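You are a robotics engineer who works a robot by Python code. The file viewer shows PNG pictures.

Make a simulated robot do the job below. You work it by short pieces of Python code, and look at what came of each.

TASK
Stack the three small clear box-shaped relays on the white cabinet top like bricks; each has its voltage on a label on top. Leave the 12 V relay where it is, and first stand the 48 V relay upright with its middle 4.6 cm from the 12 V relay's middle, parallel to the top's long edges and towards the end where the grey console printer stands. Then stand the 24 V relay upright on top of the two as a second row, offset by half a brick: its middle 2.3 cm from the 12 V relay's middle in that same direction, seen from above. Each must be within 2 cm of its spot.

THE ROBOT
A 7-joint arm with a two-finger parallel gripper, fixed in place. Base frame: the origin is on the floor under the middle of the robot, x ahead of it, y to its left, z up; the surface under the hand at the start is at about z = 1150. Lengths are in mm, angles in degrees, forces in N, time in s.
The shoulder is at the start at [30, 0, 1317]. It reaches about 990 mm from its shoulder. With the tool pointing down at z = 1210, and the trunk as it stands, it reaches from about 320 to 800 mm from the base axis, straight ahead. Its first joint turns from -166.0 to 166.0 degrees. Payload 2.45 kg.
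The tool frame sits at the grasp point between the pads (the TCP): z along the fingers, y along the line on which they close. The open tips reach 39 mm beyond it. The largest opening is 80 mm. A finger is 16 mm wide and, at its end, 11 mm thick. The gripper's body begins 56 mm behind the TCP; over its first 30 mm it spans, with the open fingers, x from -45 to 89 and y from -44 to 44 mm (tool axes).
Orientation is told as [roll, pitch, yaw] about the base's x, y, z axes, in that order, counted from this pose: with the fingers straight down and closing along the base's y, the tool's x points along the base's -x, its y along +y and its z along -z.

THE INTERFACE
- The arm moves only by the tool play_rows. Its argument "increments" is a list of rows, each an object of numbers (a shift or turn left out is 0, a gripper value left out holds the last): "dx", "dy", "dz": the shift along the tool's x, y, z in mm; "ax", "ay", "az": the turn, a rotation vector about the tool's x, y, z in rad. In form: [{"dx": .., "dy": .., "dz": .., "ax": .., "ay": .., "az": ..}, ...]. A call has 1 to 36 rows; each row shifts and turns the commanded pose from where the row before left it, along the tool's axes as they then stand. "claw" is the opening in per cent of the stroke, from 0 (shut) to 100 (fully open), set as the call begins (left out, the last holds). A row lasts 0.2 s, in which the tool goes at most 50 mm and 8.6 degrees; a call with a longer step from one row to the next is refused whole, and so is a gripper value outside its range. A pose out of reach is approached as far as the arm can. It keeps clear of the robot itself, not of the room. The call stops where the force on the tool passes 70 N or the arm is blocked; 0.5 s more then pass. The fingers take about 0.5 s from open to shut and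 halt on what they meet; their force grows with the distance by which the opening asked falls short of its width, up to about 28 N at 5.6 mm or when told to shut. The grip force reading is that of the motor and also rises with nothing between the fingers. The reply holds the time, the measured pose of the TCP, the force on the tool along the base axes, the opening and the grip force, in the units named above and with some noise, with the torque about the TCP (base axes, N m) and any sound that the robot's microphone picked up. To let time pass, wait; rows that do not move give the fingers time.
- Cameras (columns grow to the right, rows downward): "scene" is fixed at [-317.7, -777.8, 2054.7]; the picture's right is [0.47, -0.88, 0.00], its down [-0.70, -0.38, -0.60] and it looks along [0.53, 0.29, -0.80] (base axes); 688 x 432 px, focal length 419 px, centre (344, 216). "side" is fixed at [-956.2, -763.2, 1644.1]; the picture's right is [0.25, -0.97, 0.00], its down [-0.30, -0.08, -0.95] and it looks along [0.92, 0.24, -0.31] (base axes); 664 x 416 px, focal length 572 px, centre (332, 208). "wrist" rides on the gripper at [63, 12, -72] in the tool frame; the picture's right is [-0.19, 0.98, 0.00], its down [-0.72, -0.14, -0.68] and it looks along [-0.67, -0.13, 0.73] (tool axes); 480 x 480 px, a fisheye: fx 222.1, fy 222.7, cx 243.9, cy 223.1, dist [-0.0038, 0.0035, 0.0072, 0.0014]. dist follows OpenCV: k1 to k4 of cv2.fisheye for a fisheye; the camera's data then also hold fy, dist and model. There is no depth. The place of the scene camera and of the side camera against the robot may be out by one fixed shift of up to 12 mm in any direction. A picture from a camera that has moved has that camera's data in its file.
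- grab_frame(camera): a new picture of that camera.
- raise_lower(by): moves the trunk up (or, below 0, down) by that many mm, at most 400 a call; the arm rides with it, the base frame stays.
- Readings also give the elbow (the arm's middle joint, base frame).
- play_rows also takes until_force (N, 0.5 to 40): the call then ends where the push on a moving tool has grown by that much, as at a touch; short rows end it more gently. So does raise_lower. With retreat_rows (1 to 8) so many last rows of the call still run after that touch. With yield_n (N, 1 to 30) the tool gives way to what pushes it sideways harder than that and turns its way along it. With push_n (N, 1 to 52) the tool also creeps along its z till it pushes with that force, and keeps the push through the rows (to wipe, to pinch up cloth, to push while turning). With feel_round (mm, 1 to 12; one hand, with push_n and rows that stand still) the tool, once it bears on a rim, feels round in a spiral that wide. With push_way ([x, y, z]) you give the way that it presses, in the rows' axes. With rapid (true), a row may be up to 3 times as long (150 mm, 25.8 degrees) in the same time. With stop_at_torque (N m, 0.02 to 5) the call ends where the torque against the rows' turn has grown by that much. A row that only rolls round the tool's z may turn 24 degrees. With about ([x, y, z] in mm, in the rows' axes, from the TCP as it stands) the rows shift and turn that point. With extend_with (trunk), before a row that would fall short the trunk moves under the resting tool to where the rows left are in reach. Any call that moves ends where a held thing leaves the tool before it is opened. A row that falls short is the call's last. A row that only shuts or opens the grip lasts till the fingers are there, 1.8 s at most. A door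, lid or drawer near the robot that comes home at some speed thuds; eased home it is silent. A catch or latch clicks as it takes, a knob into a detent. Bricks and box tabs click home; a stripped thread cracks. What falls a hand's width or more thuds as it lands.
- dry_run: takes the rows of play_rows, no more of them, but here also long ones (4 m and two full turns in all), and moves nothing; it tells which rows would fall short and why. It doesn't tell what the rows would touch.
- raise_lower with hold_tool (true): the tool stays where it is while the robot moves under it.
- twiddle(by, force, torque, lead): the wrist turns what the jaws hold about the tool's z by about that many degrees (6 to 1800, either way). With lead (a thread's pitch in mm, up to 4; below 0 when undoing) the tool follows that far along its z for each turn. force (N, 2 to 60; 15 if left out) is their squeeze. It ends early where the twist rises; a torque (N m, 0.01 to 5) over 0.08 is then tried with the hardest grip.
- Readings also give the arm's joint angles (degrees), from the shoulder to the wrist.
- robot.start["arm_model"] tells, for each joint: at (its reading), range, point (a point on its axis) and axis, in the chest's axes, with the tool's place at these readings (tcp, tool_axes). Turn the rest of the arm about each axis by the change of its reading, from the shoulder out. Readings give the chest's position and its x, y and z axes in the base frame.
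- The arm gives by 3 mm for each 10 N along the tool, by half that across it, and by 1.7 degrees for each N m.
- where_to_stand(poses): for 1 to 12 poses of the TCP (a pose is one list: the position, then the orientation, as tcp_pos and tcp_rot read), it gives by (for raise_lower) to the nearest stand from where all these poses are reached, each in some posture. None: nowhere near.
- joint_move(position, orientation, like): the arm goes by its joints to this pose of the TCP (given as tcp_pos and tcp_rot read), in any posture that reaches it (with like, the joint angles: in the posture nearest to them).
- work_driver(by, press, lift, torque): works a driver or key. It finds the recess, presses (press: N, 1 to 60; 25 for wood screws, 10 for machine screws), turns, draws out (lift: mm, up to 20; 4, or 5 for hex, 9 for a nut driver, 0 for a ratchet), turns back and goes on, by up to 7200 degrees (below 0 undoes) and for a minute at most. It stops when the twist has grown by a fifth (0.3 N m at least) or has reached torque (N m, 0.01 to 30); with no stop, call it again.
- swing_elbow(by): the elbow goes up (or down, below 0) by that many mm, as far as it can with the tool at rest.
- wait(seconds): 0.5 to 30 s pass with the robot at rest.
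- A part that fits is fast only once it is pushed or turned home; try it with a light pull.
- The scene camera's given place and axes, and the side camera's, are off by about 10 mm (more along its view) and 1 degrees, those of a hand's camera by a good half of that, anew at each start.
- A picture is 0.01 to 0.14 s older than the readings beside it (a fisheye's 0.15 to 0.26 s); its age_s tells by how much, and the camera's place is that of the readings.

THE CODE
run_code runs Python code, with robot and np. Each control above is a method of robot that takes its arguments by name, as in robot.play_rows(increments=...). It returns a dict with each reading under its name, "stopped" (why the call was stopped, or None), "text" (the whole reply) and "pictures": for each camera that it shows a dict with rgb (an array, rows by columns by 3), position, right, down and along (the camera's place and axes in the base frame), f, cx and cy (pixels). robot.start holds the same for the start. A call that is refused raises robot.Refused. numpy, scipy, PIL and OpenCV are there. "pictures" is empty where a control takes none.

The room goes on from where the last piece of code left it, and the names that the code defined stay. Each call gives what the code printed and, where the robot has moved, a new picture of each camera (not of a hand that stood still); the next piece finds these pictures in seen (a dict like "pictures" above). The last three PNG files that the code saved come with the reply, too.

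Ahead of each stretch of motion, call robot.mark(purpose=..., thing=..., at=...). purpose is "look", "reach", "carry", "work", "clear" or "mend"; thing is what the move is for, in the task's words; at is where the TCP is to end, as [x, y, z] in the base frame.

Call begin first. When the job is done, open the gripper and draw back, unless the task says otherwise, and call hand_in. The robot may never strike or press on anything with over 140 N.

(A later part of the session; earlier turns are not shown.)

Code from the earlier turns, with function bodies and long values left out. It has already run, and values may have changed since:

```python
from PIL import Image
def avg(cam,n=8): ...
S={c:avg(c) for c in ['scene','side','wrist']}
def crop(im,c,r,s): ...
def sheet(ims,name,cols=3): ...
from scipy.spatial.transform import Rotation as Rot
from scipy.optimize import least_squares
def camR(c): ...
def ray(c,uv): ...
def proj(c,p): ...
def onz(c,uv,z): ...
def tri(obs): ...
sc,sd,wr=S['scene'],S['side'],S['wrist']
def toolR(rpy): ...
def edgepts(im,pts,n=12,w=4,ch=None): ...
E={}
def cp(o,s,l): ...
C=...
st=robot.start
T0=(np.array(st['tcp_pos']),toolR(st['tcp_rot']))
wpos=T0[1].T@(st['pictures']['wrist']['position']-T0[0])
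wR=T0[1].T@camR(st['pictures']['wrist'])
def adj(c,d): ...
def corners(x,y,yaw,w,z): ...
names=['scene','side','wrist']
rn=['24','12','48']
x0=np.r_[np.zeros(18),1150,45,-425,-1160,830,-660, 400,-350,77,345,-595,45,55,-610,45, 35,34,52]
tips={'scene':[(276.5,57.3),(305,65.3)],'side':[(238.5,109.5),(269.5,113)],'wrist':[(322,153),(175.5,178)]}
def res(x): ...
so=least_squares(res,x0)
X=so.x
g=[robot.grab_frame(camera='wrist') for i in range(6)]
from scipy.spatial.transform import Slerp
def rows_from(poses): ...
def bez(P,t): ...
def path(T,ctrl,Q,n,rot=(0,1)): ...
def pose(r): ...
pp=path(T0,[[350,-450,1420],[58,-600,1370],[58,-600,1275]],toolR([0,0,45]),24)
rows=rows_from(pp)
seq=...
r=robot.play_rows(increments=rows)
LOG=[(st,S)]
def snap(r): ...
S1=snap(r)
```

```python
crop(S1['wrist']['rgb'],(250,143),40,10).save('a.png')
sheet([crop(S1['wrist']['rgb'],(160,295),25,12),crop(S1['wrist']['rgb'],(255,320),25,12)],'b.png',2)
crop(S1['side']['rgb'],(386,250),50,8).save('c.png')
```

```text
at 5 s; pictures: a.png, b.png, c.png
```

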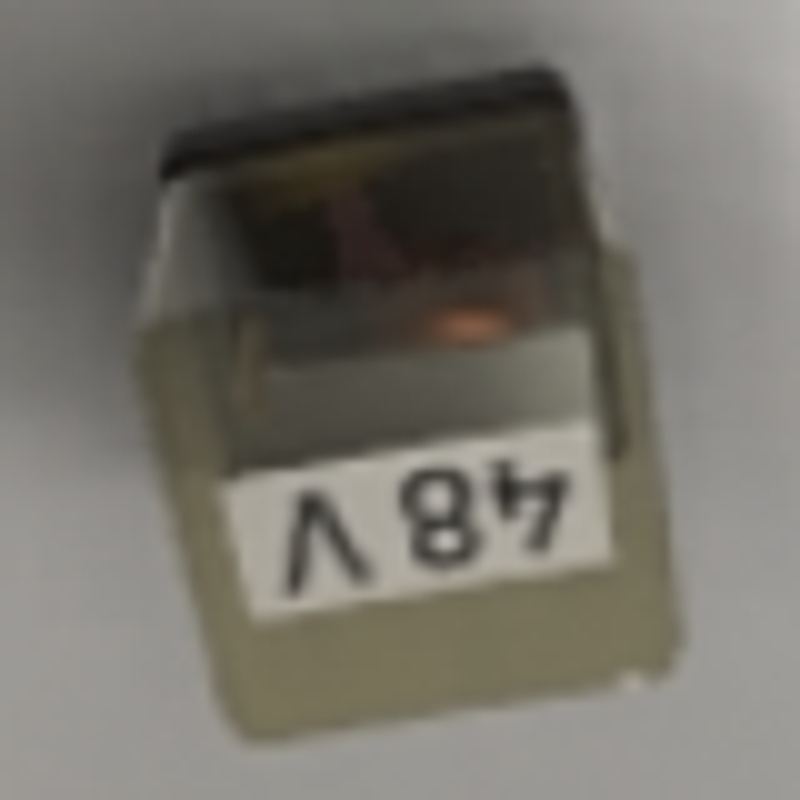

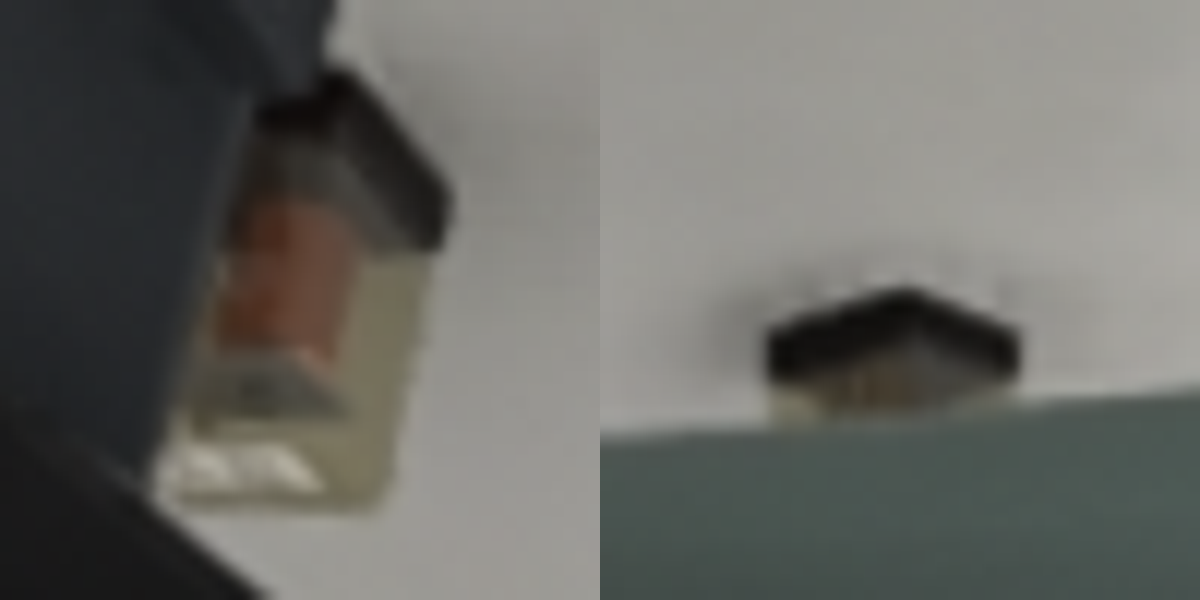

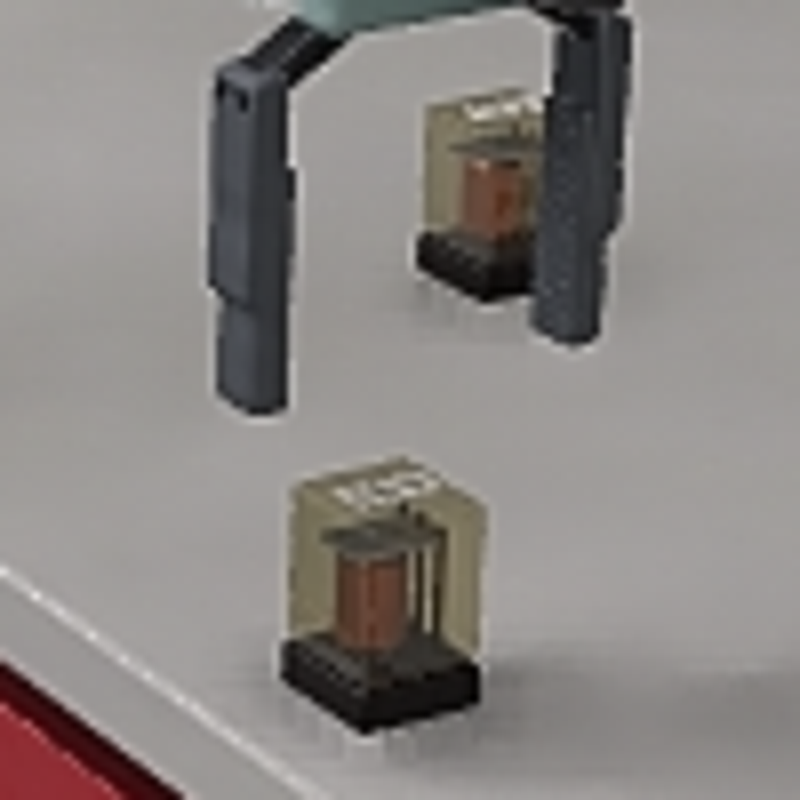

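```python
wpos=np.array([62.7,12.3,-71.6])
wR=Rot.from_matrix([pose(a)[1].T@camR(s['wrist']) for a,s in LOG]).mean().as_matrix()
WT=dict(wr); WT['position']=wpos; WT['right'],WT['down'],WT['along']=wR.T
def camT(s):
    R=camR(s['wrist'])@wR.T; return s['wrist']['position']-R@wpos,R
O=[(S1,'wrist','48',1,cp((210,103),10,[(128,325),(632,243),(692,675),(232,752)])),
(S1,'wrist','48',0,cp((210,103),10,[(165,135),(560,58)])),
(S1,'wrist','12',0,cp((135,270),12,[(345,65),(457,195)])),
(S1,'wrist','12',1,cp((135,270),12,[(382,515),(185,508)])),
(S1,'wrist','24',0,cp((230,295),12,[(165,328),(305,283),(422,328)]))]
TP=[(pose(r),'side',cp((336,200),8,[(252,405),(565,335)]))]
def res2(x):
    o=list(res(x[:36]))
    for s,c,k,top,pts in O:
        cam=adj(s[c],x[6*names.index(c):][:6]); p=x[24+3*rn.index(k):][:3]
        pr=proj(cam,corners(*p,x[34] if top else x[33],x[18]+top*x[35]))
        for uu in pts: o+=list((pr[np.linalg.norm(pr-uu,axis=1).argmin()]-uu)/.8)
    for T,c,pts in TP:
        cam=adj(S[c],x[6*names.index(c):][:6])
        for s,uu in zip((1,-1),pts): o+=list((proj(cam,T[0]+T[1]@[0,s*45.5,39])-uu)/.7)
    cam=adj(WT,x[12:18]); zb,hw,ht=x[36:39]
    for p,uu in [((ht,-40,39),(176.6,176.6)),((-ht,-40,39),(185.4,196)),((hw,-40,zb),(144,256)),((-hw,-40,zb),(161,276.6)),((ht,40,39),(318.6,153.4)),((-ht,40,39),(318.6,175)),((hw,40,zb),(362.4,225.6)),((-hw,40,zb),(355.6,253.6))]:
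        o+=list((proj(cam,np.array(p))-uu)/1.2)
    o+=[(hw-8)/.5,(ht-7.5)/.7]
    return np.array(o)
so=least_squares(res2,np.r_[X[:36],-22,8,7.5],loss='soft_l1'); X=so.x
print(X[:18].reshape(3,6),X[18:24],X[24:33].reshape(3,3),X[33:],so.cost)
print(np.sqrt(np.diag(np.linalg.inv(so.jac.T@so.jac)))[12:], so.fun[-48:])
cw=adj(S1['wrist'],X[12:18])
q=np.array([onz(cw,u,X[18]+X[35]) for u in cp((210,103),10,[(217,482),(597,418),(617,560),(253,622)])]); d=np.roll(q,-1,0)-q
print(q.mean(0),np.linalg.norm(d,axis=1),np.degrees(np.arctan2(d[:,1],d[:,0]))%90, camT(S1)[0])
```

```text
[[-5.32 -2.94  3.63  0.89 -0.26  0.59]
 [-9.36 -3.4   8.9  -0.42  0.   -0.51]
 [-2.52 -0.81  3.55  0.3   0.06 -0.06]] [ 1149.45    44.62  -420.51 -1160.2    873.09  -645.96] [[ 400.47 -343.27   75.82]
 [ 350.24 -581.21   45.65]
 [  58.74 -595.87   45.21]] [ 34.53  33.65  52.06 -18.92   7.56   7.15] 20.248425238105277
[ 0.43  0.64  0.74  0.19  0.18  0.12  1.04  0.29  2.81  4.71 12.23  5.8
  1.25  1.14  1.34  1.57  0.82  1.47  0.49  0.51  0.69  0.53  0.42  0.72
  0.77  0.32  0.38] [-0.32  1.13 -0.39  0.03 -0.35  0.23  0.59 -0.07  0.28 -1.05  0.05 -0.45
  0.05 -0.05 -0.37  0.04  0.4  -0.13 -0.08  0.42  0.19  0.23  0.18  0.09
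 -0.17  0.27  0.19 -0.83 -0.1  -0.62  0.54 -0.16  0.07  0.05  0.05 -0.67
  0.27  0.65 -0.01 -0.73  0.18 -0.16 -0.21  0.28 -0.5   0.13 -0.88 -0.51]
[  59.51 -595.41 1201.51] [26.28 11.07 26.13 11.27] [44.82 44.61 45.26 45.4 ] [  57.81 -600.8  1274.14]
at 5 s; pictures: none, as the robot has not moved
```

```python
def cur(r,s=None):
    T=pose(r)
    if s is None: return T
    U=camT(s); return (T[0]+U[0])/2,Rot.from_matrix([T[1],U[1]]).mean().as_matrix()
def brief(r): print({k:r[k] for k in ['stopped','tcp_pos','tcp_rot','wrist_force','moment','grip_width','gripper_force']},[l for l in r['text'].split('\n') if 'sound' in l or 'heard' in l])
Q45=toolR([0,0,45])
robot.mark(purpose='reach',thing='48 V relay',at=[59,-595.6,1216])
r=robot.play_rows(increments=rows_from(path((cur(r,S1)[0],Q45),[[59,-595.6,1250],[59,-595.6,1216]],Q45,6))); brief(r)
r=robot.play_rows(increments=[{},{},{}],claw=34); print(r['text'])
S2=snap(r); crop(S2['side']['rgb'],(386,260),50,8).save('c.png')
```

```text
{'stopped': None, 'tcp_pos': [59.7, -595.6, 1215.2], 'tcp_rot': [0.2, -0.2, 45.0], 'wrist_force': [-0.7, 1.0, -0.7], 'moment': [0.0, -0.01, 0.01], 'grip_width': 80.1, 'gripper_force': 0.0} []
time: 8.4
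tcp_pos: [60.0, -595.6, 1215.1]
tcp_rot: [-0.1, 0.0, 45.1]
wrist_force: [0.3, 0.2, 1.2]
mean force: [0.12, 0.04, -0.05]
moment: [0.0, -0.01, 0.02]
grip_width: 36.0
gripper_force: 23.3
joint angles: [77.7, 37.7, -13.8, 90.6, 10.8, 53.0, -140.3]
elbow: [79.4, -273.5, 1614.0]
joints allow a turn about the tool's z of: [350.0, -80.0]
trunk travel left (down, up): [-345.0, 195.0]
chest position: [-0.4, -0.4, 1315.9]
chest axes: [[1.0, 0.0001, -0.0002], [-0.0001, 1.0, 0.0002], [0.0002, -0.0002, 1.0]]
cam in tool [ 62.49  12.57 -72.62] [ 0.02 -0.15 -0.06]
at 8 s; pictures: scene, wrist, side, w.png, c.png
```

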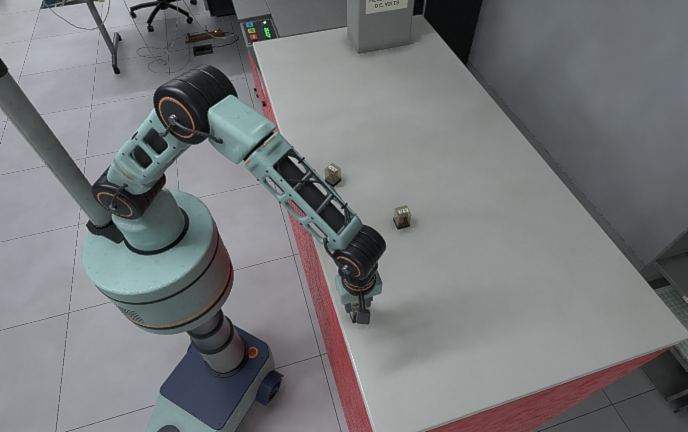

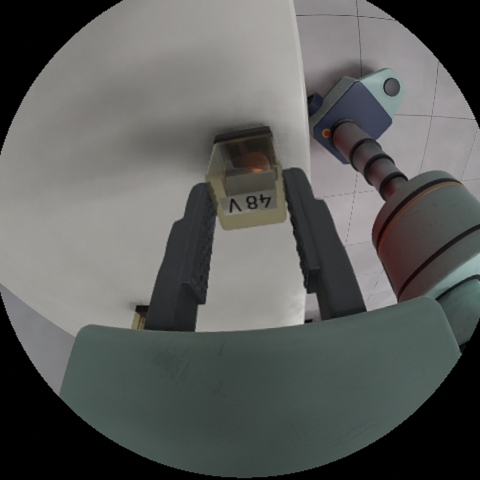

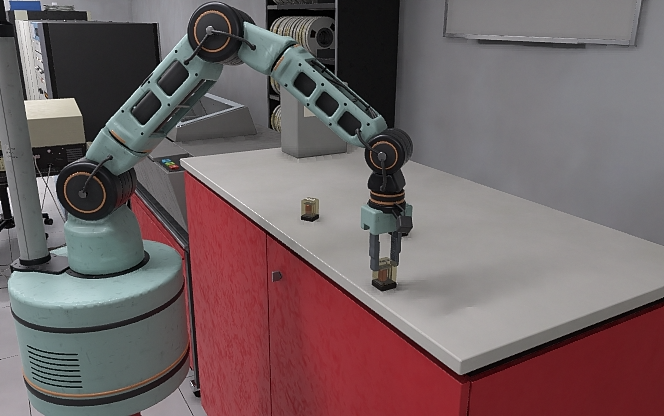

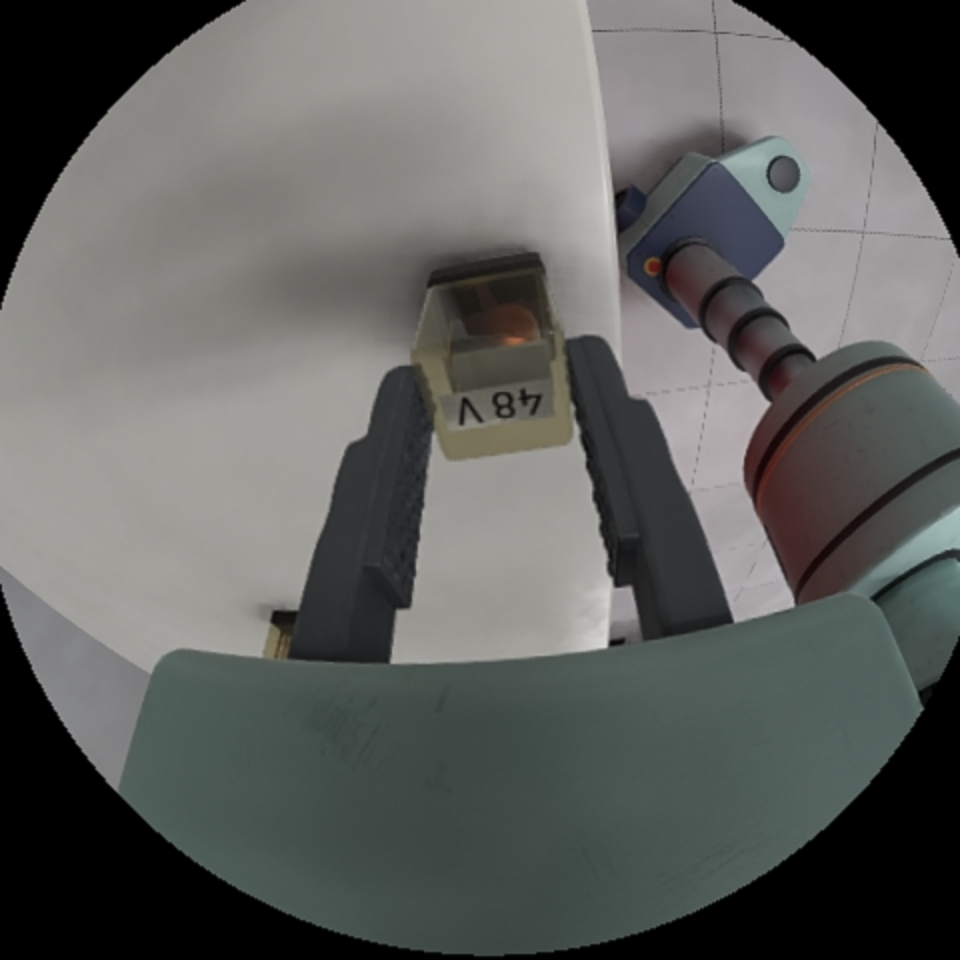

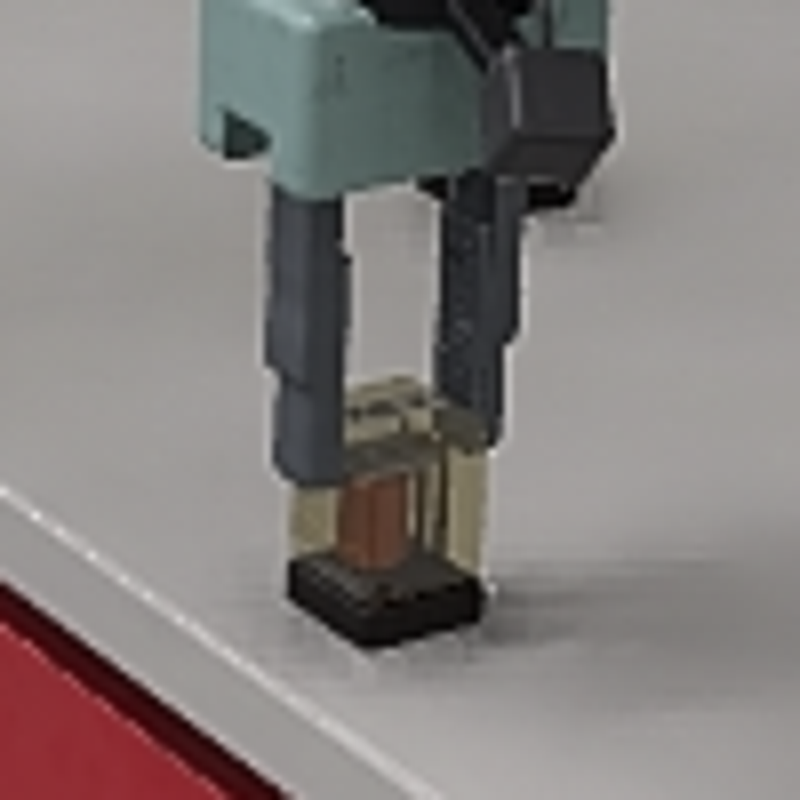

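```python
G48=cur(r,S2); print(G48[0])
u=np.array([1,1,0])/2**.5; v=np.array([-1,1,0])/2**.5
t=np.r_[X[27:29],0]+46*u
pp=path((G48[0],Q45),[G48[0]+[0,0,110],[200,-570,1320],t+[0,0,1350],t+[0,0,1278]],Q45,16)
for p,_ in pp: print(p,round(np.linalg.norm(p[:2]-X[27:29])))
robot.mark(purpose='carry',thing='48 V relay',at=list(t+[0,0,1215]))
r=robot.play_rows(increments=rows_from(pp)); brief(r)
S3=snap(r); crop(S3['side']['rgb'],(392,200),50,8).save('c.png')
sheet([crop(S2['wrist']['rgb'],(245,175),60,6),crop(S3['wrist']['rgb'],(245,175),60,6)],'a.png',2)
```

```text
[  60.04 -595.35 1215.69]
[  60.04 -595.35 1215.69] 291
[  60.13 -595.33 1220.16] 290
[  61.44 -595.09 1232.7 ] 289
[  67.12 -594.1  1251.39] 283
[  81.34 -591.68 1272.19] 269
[ 105.06 -587.77 1290.14] 245
[ 135.47 -582.95 1303.45] 215
[ 169.75 -577.69 1312.75] 181
[ 205.93 -572.34 1318.87] 145
[ 242.48 -567.11 1322.32] 109
[ 278.05 -562.18 1323.24] 75
[ 311.29 -557.71 1321.47] 45
[ 340.71 -553.89 1316.5 ] 29
[ 364.2  -550.93 1307.43] 33
[ 378.38 -549.21 1294.28] 43
[ 382.48 -548.72 1282.45] 46
[ 382.76 -548.69 1278.  ] 46
{'stopped': None, 'tcp_pos': [382.0, -551.3, 1278.6], 'tcp_rot': [-0.1, 0.0, 45.1], 'wrist_force': [-0.8, 0.3, -1.4], 'moment': [-0.01, 0.01, 0.01], 'grip_width': 36.0, 'gripper_force': 22.8} []
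cam in tool [ 62.77  11.86 -71.92] [ 0.   -0.14  0.06]
at 13 s; pictures: scene, wrist, side, w.png, c.png, a.png
```

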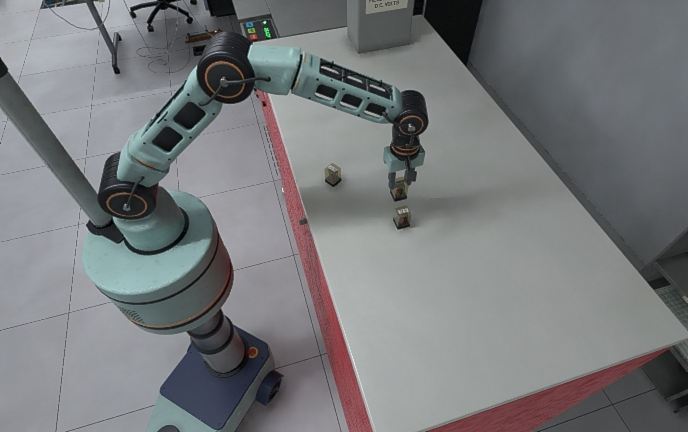

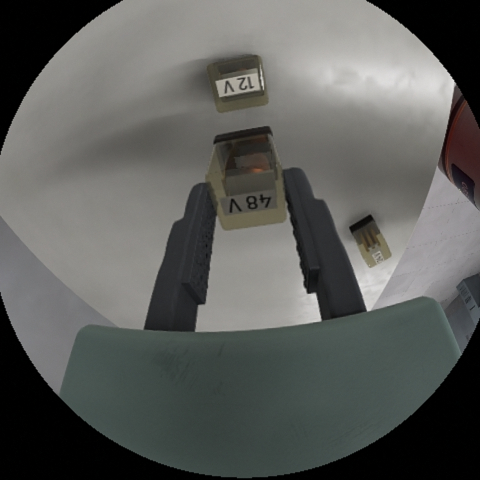

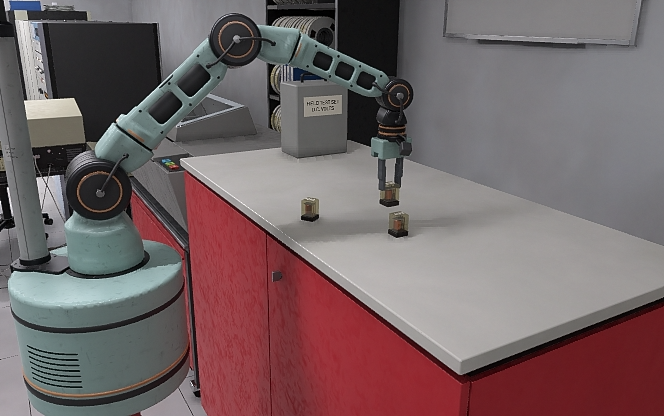

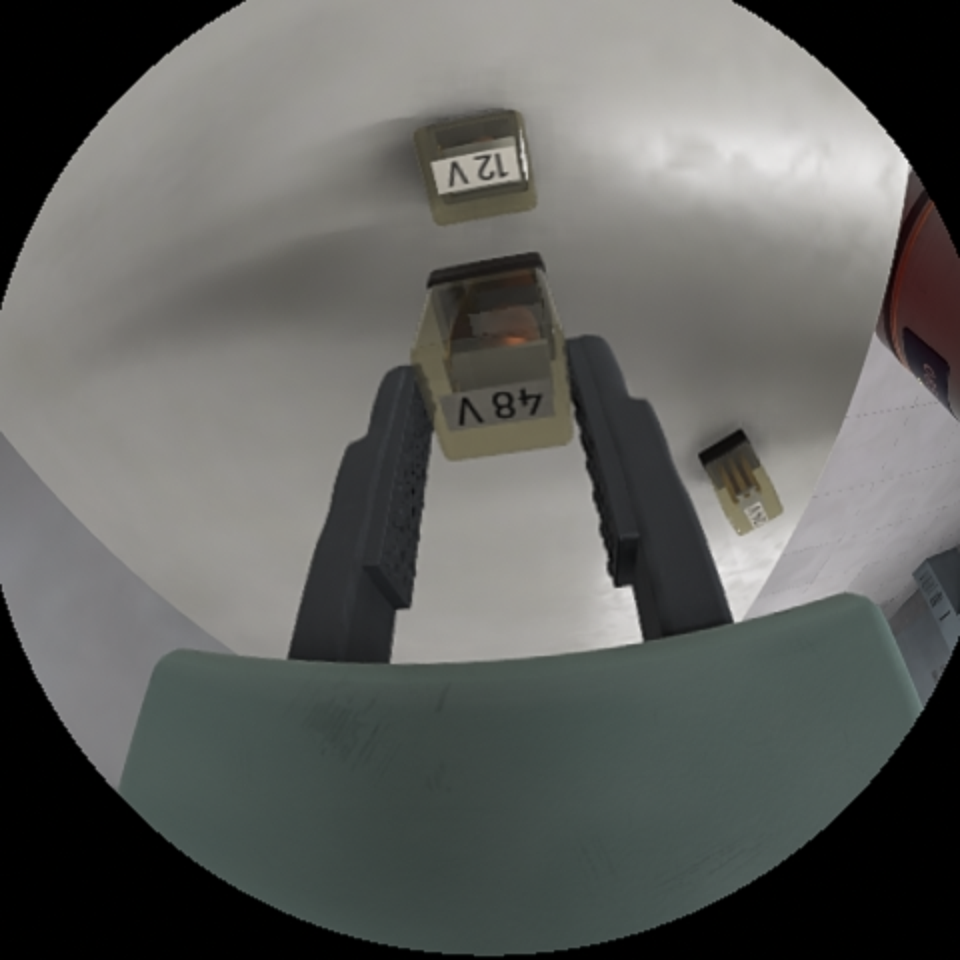

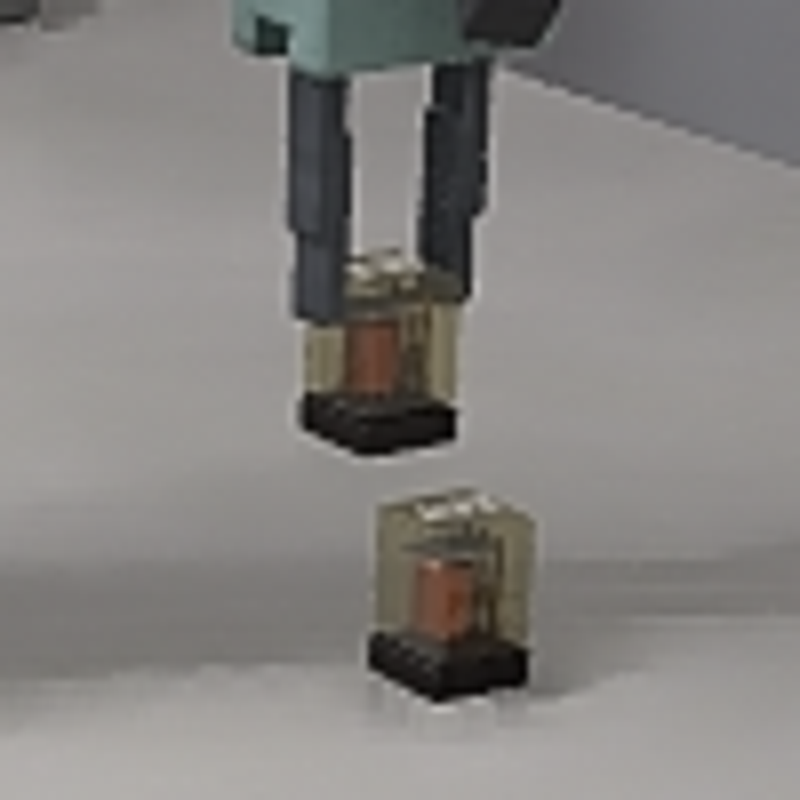

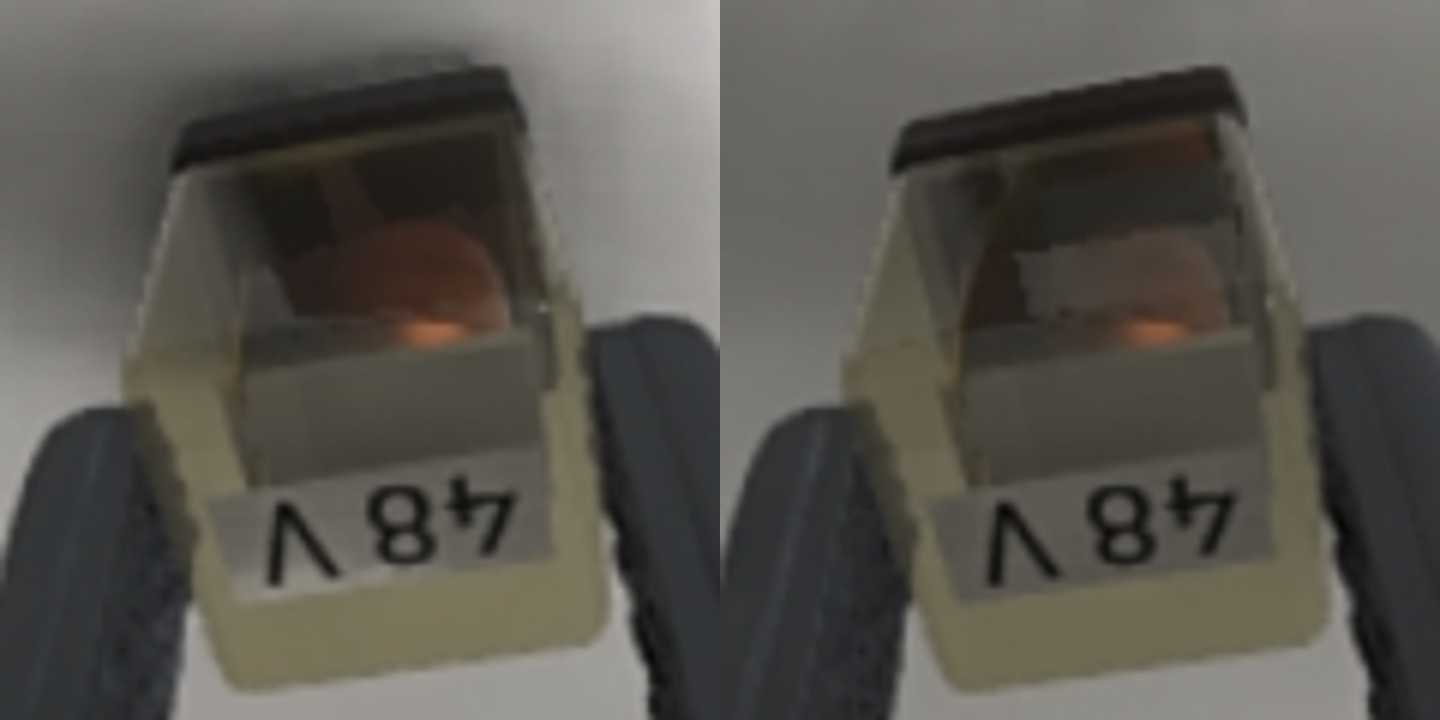

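```python
sheet([crop(S3['wrist']['rgb'],(238,84),40,9),crop(S3['wrist']['rgb'],(370,241),40,9)],'a.png',2)
def quad(s,pts,z):
    cw=adj(s['wrist'],X[12:18]); q=np.array([onz(cw,a,z) for a in pts]); d=np.roll(q,-1,0)-q
    print(q.mean(0),np.linalg.norm(d,axis=1),np.degrees(np.arctan2(d[:,1],d[:,0]))%90,'tcp',camT(s)[0]); return q.mean(0)
L48=cp((185,115),6,[(205,498),(542,443),(555,555),(240,604)]); T48=cp((185,115),6,[(115,358),(578,280),(612,640),(232,698)])
quad(S2,L48,1201.5); quad(S2,T48,1201.5)
quad(S3,cp((0,0),2,[(431,162),(514,146),(520,179),(439,194)]),1201.5)
```

```text
[  61.5 -594.2 1201.5] [26.24 11.   26.14 11.08] [45.55 44.68 45.71 45.21] tcp [  60.07 -595.09 1216.29]
[  60.15 -595.05 1201.5 ] [33.5  34.51 33.58 35.14] [45.01 44.93 46.08 44.81] tcp [  60.07 -595.09 1216.29]
[ 349.64 -581.23 1201.5 ] [26.06 11.08 26.03 11.05] [44.83 44.81 44.77 44.96] tcp [ 382.43 -551.58 1279.08]
at 13 s; pictures: a.png
```

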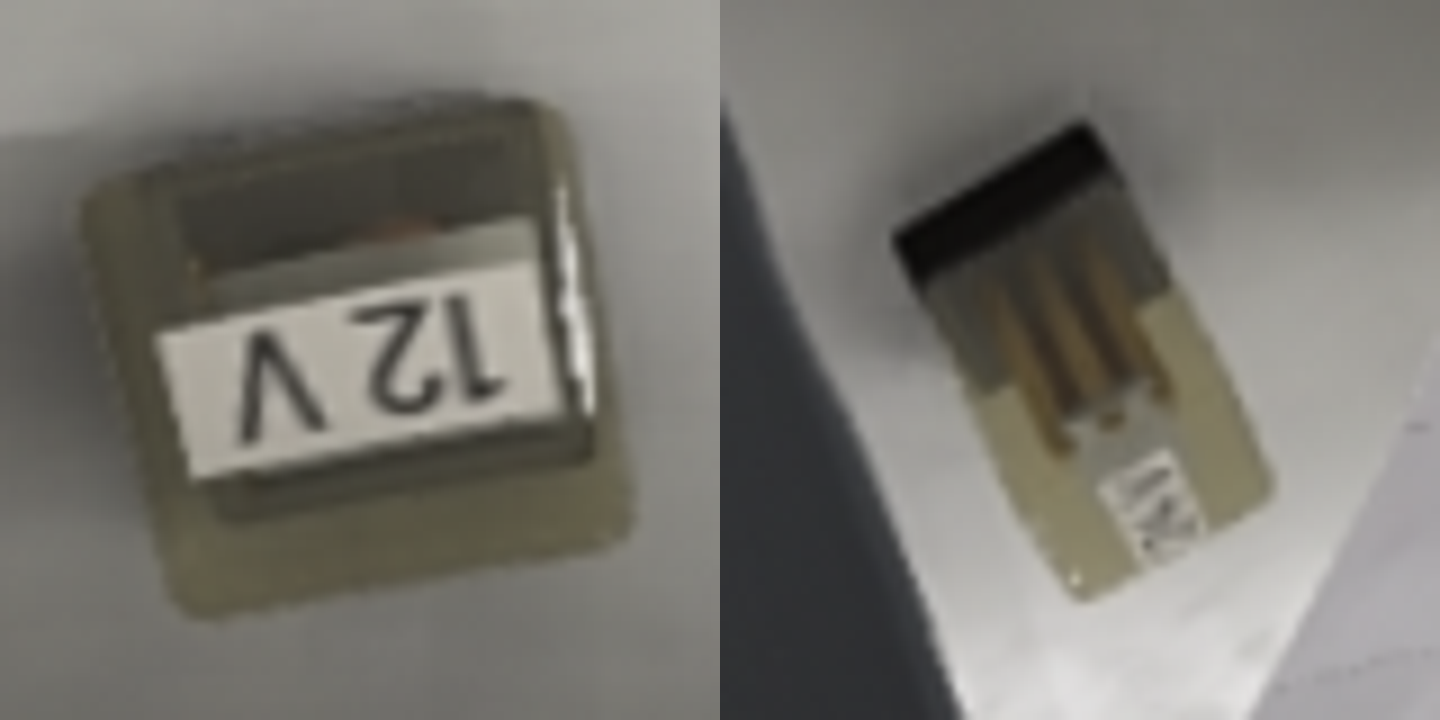

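```python
p12=quad(S3,cp((198,44),9,[(155,333),(535,258),(562,410),(192,478)]),1201.5); quad(S3,cp((198,44),9,[(68,190),(570,88),(640,540),(180,628)]),1201.5)
t=np.r_[p12[:2],0]+45.4*u
robot.mark(purpose='carry',thing='48 V relay',at=list(t+[0,0,1215.5]))
r=robot.play_rows(increments=rows_from(path((cur(r,S3)[0],Q45),[t+[0,0,1260],t+[0,0,1220]],Q45,6))); brief(r)
r=robot.play_rows(increments=[{'dz':1.2}]*7,until_force=2.5); print(r['text'])
S4=snap(r); crop(S4['side']['rgb'],(392,205),50,8).save('c.png')
```

```text
[ 349.57 -581.2  1201.5 ] [26.53 11.33 26.42 11.14] [45.11 44.63 44.7  45.21] tcp [ 382.43 -551.58 1279.08]
[ 348.97 -581.28 1201.5 ] [34.35 33.63 33.84 33.86] [45.14 43.94 45.54 44.8 ] tcp [ 382.43 -551.58 1279.08]
{'stopped': None, 'tcp_pos': [381.7, -546.3, 1220.9], 'tcp_rot': [-0.2, 0.0, 45.1], 'wrist_force': [0.4, 0.1, -1.5], 'moment': [0.04, -0.02, 0.0], 'grip_width': 36.0, 'gripper_force': 23.5} []
time: 16.4
tcp_pos: [382.8, -547.5, 1215.6]
tcp_rot: [-0.1, 0.0, 45.1]
wrist_force: [-0.2, -0.6, -0.7]
moment: [-0.02, -0.02, -0.01]
grip_width: 36.0
gripper_force: 23.3
joint angles: [51.0, 44.3, -10.3, 77.5, 8.6, 58.8, -107.9]
elbow: [220.7, -245.4, 1580.1]
joints allow a turn about the tool's z of: [310.0, -100.0]
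trunk travel left (down, up): [-345.0, 195.0]
chest position: [-0.4, -0.2, 1315.7]
chest axes: [[1.0, 0.0001, -0.0002], [-0.0001, 1.0, 0.0001], [0.0002, -0.0001, 1.0]]
stopped in row 7: the force on the tool changed by as much as was asked; the commanded pose now lies on the row's line, as far along as the tool got
cam in tool [ 62.41  12.93 -71.02] [-0.06 -0.15  0.11]
at 16 s; pictures: scene, wrist, side, w.png, c.png
```

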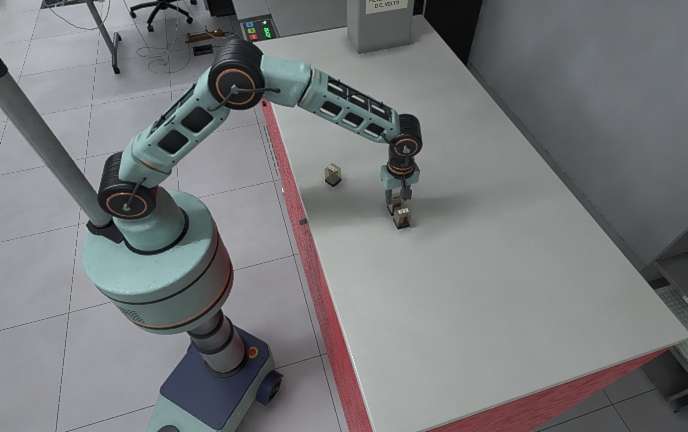

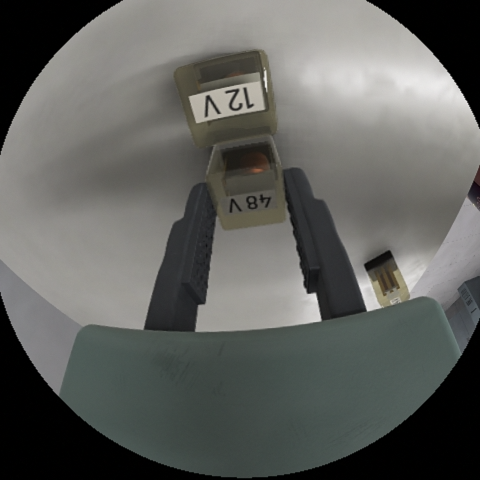

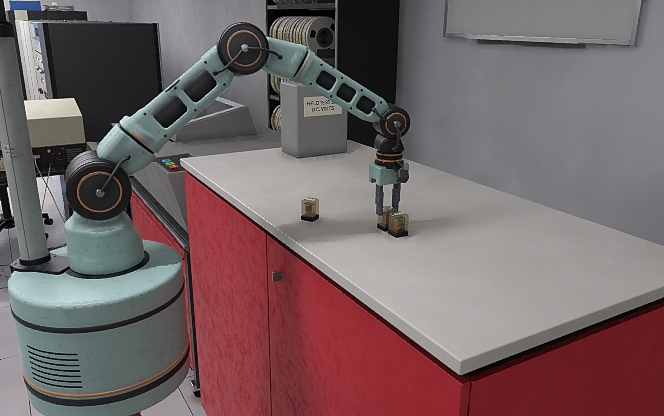

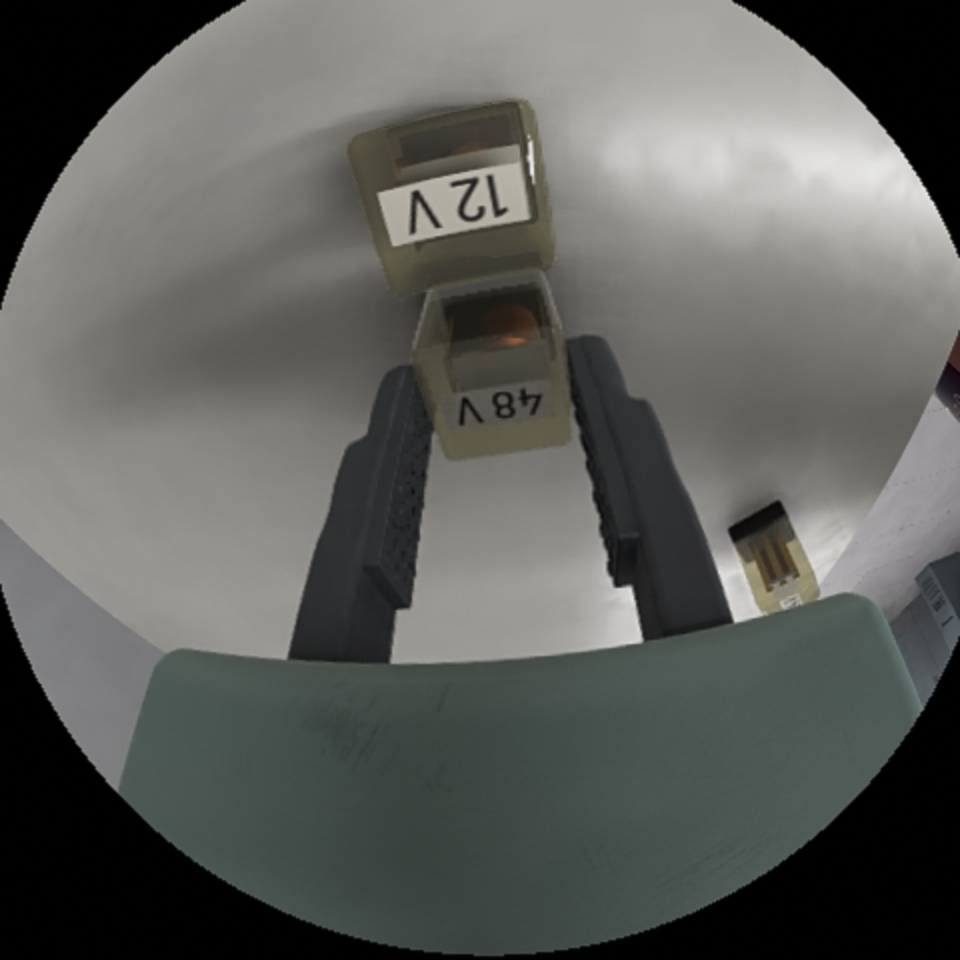

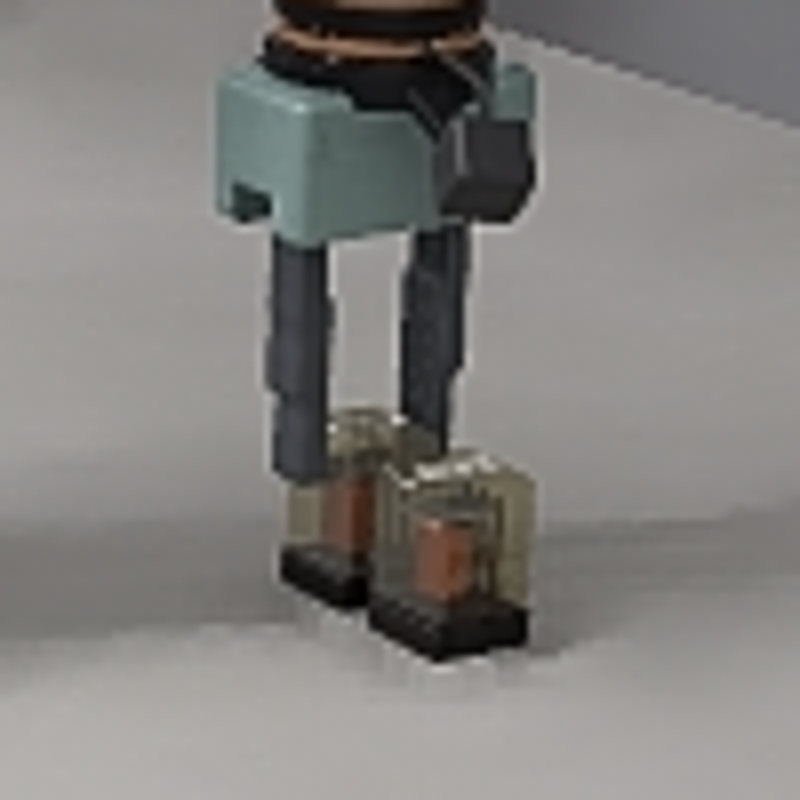

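```python
a=quad(S4,cp((0,0),2,[(377,193),(522,162),(529,220),(393,246)]),1201.5); b=quad(S4,L48,1201.5)
print((b-a)@u,(b-a)@v); pA,pB=a,b
O+=[(S3,'wrist','24',0,cp((330,201),9,[(168,235),(367,115)])),(S3,'wrist','24',1,cp((330,201),9,[(360,612),(565,495)])),
(S3,'wrist','12',1,cp((198,44),9,[(68,190),(570,88),(640,540),(180,628)]))]
so=least_squares(res2,X,loss='soft_l1'); X2=so.x
print(X2[:18].reshape(3,6),X2[18:24],X2[24:33].reshape(3,3),X2[33:],so.cost)
c0=cur(r,S4)[0]; t=np.r_[X2[24:26],0]; Q24=toolR([0,0,X2[26]])
pp=path((c0,Q45),[c0+[0,0,90],c0+[0,0,125],t+[0,0,1330],t+[0,0,1268]],Q24,13,rot=(.2,.95))
for p,_ in pp: print(p,(p-c0)@u,(p-c0)@v)
print(robot.dry_run(increments=rows_from(pp))['text'])
```

```text
[ 349.74 -579.25 1201.5 ] [26.39 11.1  25.84 10.9 ] [44.78 42.1  44.36 44.97] tcp [ 382.7  -546.77 1215.17]
[ 383.42 -546.38 1201.5 ] [25.88 10.86 25.78 10.92] [45.33 44.52 45.48 45.05] tcp [ 382.7  -546.77 1215.17]
47.05285782876646 -0.5692801521098673
[[-3.07 -4.36  3.9   0.77 -0.38  0.66]
 [-9.7  -5.03  8.23 -0.51  0.02 -0.47]
 [-2.53 -0.25  3.24  0.5   0.05 -0.05]] [ 1149.12    44.69  -419.98 -1157.6    867.37  -647.41] [[ 398.82 -344.08   76.36]
 [ 348.82 -581.54   44.98]
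 [  58.64 -595.96   45.15]] [ 34.71  33.89  52.27 -19.33   7.54   7.15] 23.305532265962825
[ 382.75 -547.14 1215.38] 0.0 0.0
[ 382.75 -547.13 1220.37] 0.0017323749263451044 0.0014782754490786241
[ 382.76 -547.01 1234.25] 0.09981721247225309 0.08517632780551393
[ 382.86 -545.69 1255.36] 1.1023752449671933 0.9406822020410888
[ 383.4  -538.94 1281.19] 6.253677992491325 5.336407554224326
[ 384.98 -518.95 1304.09] 21.510907285455623 18.35575293037954
[ 387.42 -488.12 1315.88] 45.03043779891947 38.4255103522605
[ 390.09 -454.33 1318.89] 70.81956692951529 60.43196857966141
[ 392.71 -421.29 1316.19] 96.03241344306242 81.94667156883621
[ 395.08 -391.35 1309.2 ] 118.8740728219392 101.43798592925081
[ 397.02 -366.85 1298.62] 137.57455491293172 117.39553827170079
[ 398.3  -350.61 1285.3 ] 149.96501272708835 127.96860147693019
[ 398.78 -344.58 1272.95] 154.56547611615488 131.8942829098123
[ 398.82 -344.08 1268.  ] 154.9461436359032 132.21911527733616
every row is in reach
at 16 s; pictures: scene, wrist, side
```

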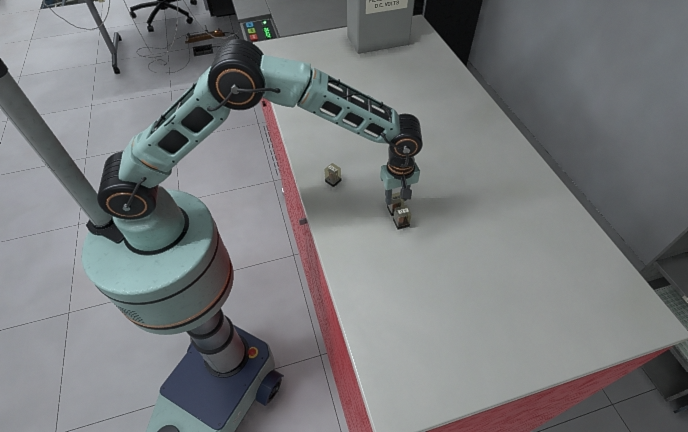

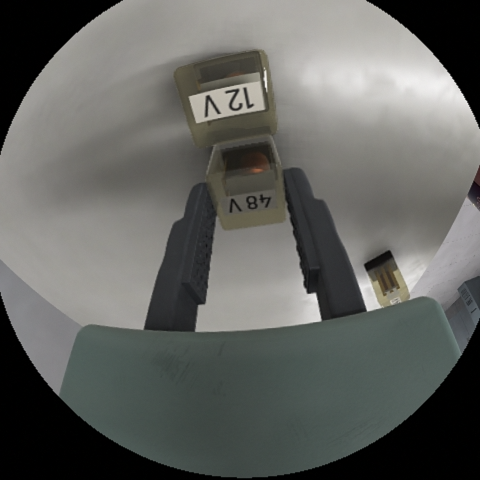

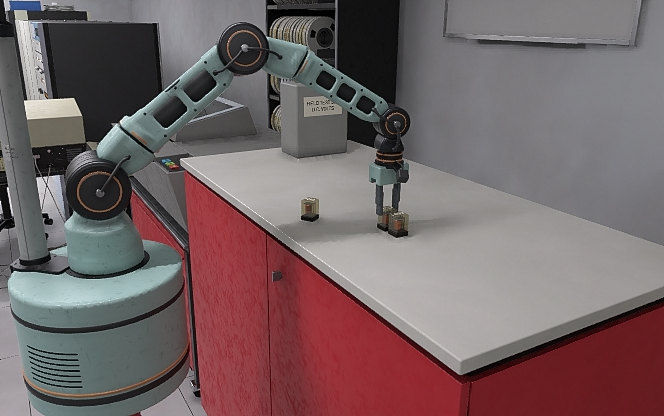

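```python
robot.mark(purpose='clear',thing='48 V relay',at=list(c0))
r=robot.play_rows(increments=[{}],claw=85); brief(r)
assert r['grip_width']>55
robot.mark(purpose='reach',thing='24 V relay',at=list(t+[0,0,1207]))
r=robot.play_rows(increments=rows_from(pp)); print(r['text'])
S5=snap(r); crop(S5['wrist']['rgb'],(245,143),40,10).save('a.png')
```

```text
{'stopped': None, 'tcp_pos': [383.4, -546.8, 1215.2], 'tcp_rot': [-0.1, 0.0, 45.1], 'wrist_force': [-0.5, 0.5, -0.1], 'moment': [-0.01, 0.01, -0.01], 'grip_width': 68.1, 'gripper_force': 0.0} []
time: 20.4
tcp_pos: [399.3, -343.1, 1267.1]
tcp_rot: [0.0, -0.2, 76.2]
wrist_force: [-0.1, 0.6, -0.2]
moment: [0.02, 0.0, -0.01]
grip_width: 68.1
gripper_force: 0.0
joint angles: [41.5, 22.1, -1.8, 107.2, 1.0, 50.9, -120.0]
elbow: [168.1, -125.6, 1680.0]
joints allow a turn about the tool's z of: [340.0, -110.0]
trunk travel left (down, up): [-345.0, 195.0]
chest position: [-0.2, -0.3, 1315.8]
chest axes: [[1.0, 0.0001, -0.0004], [-0.0001, 1.0, 0.0002], [0.0004, -0.0002, 1.0]]
cam in tool [ 61.38  11.94 -70.91] [-0.06  0.02 -0.02]
at 20 s; pictures: scene, wrist, side, w.png, a.png
```

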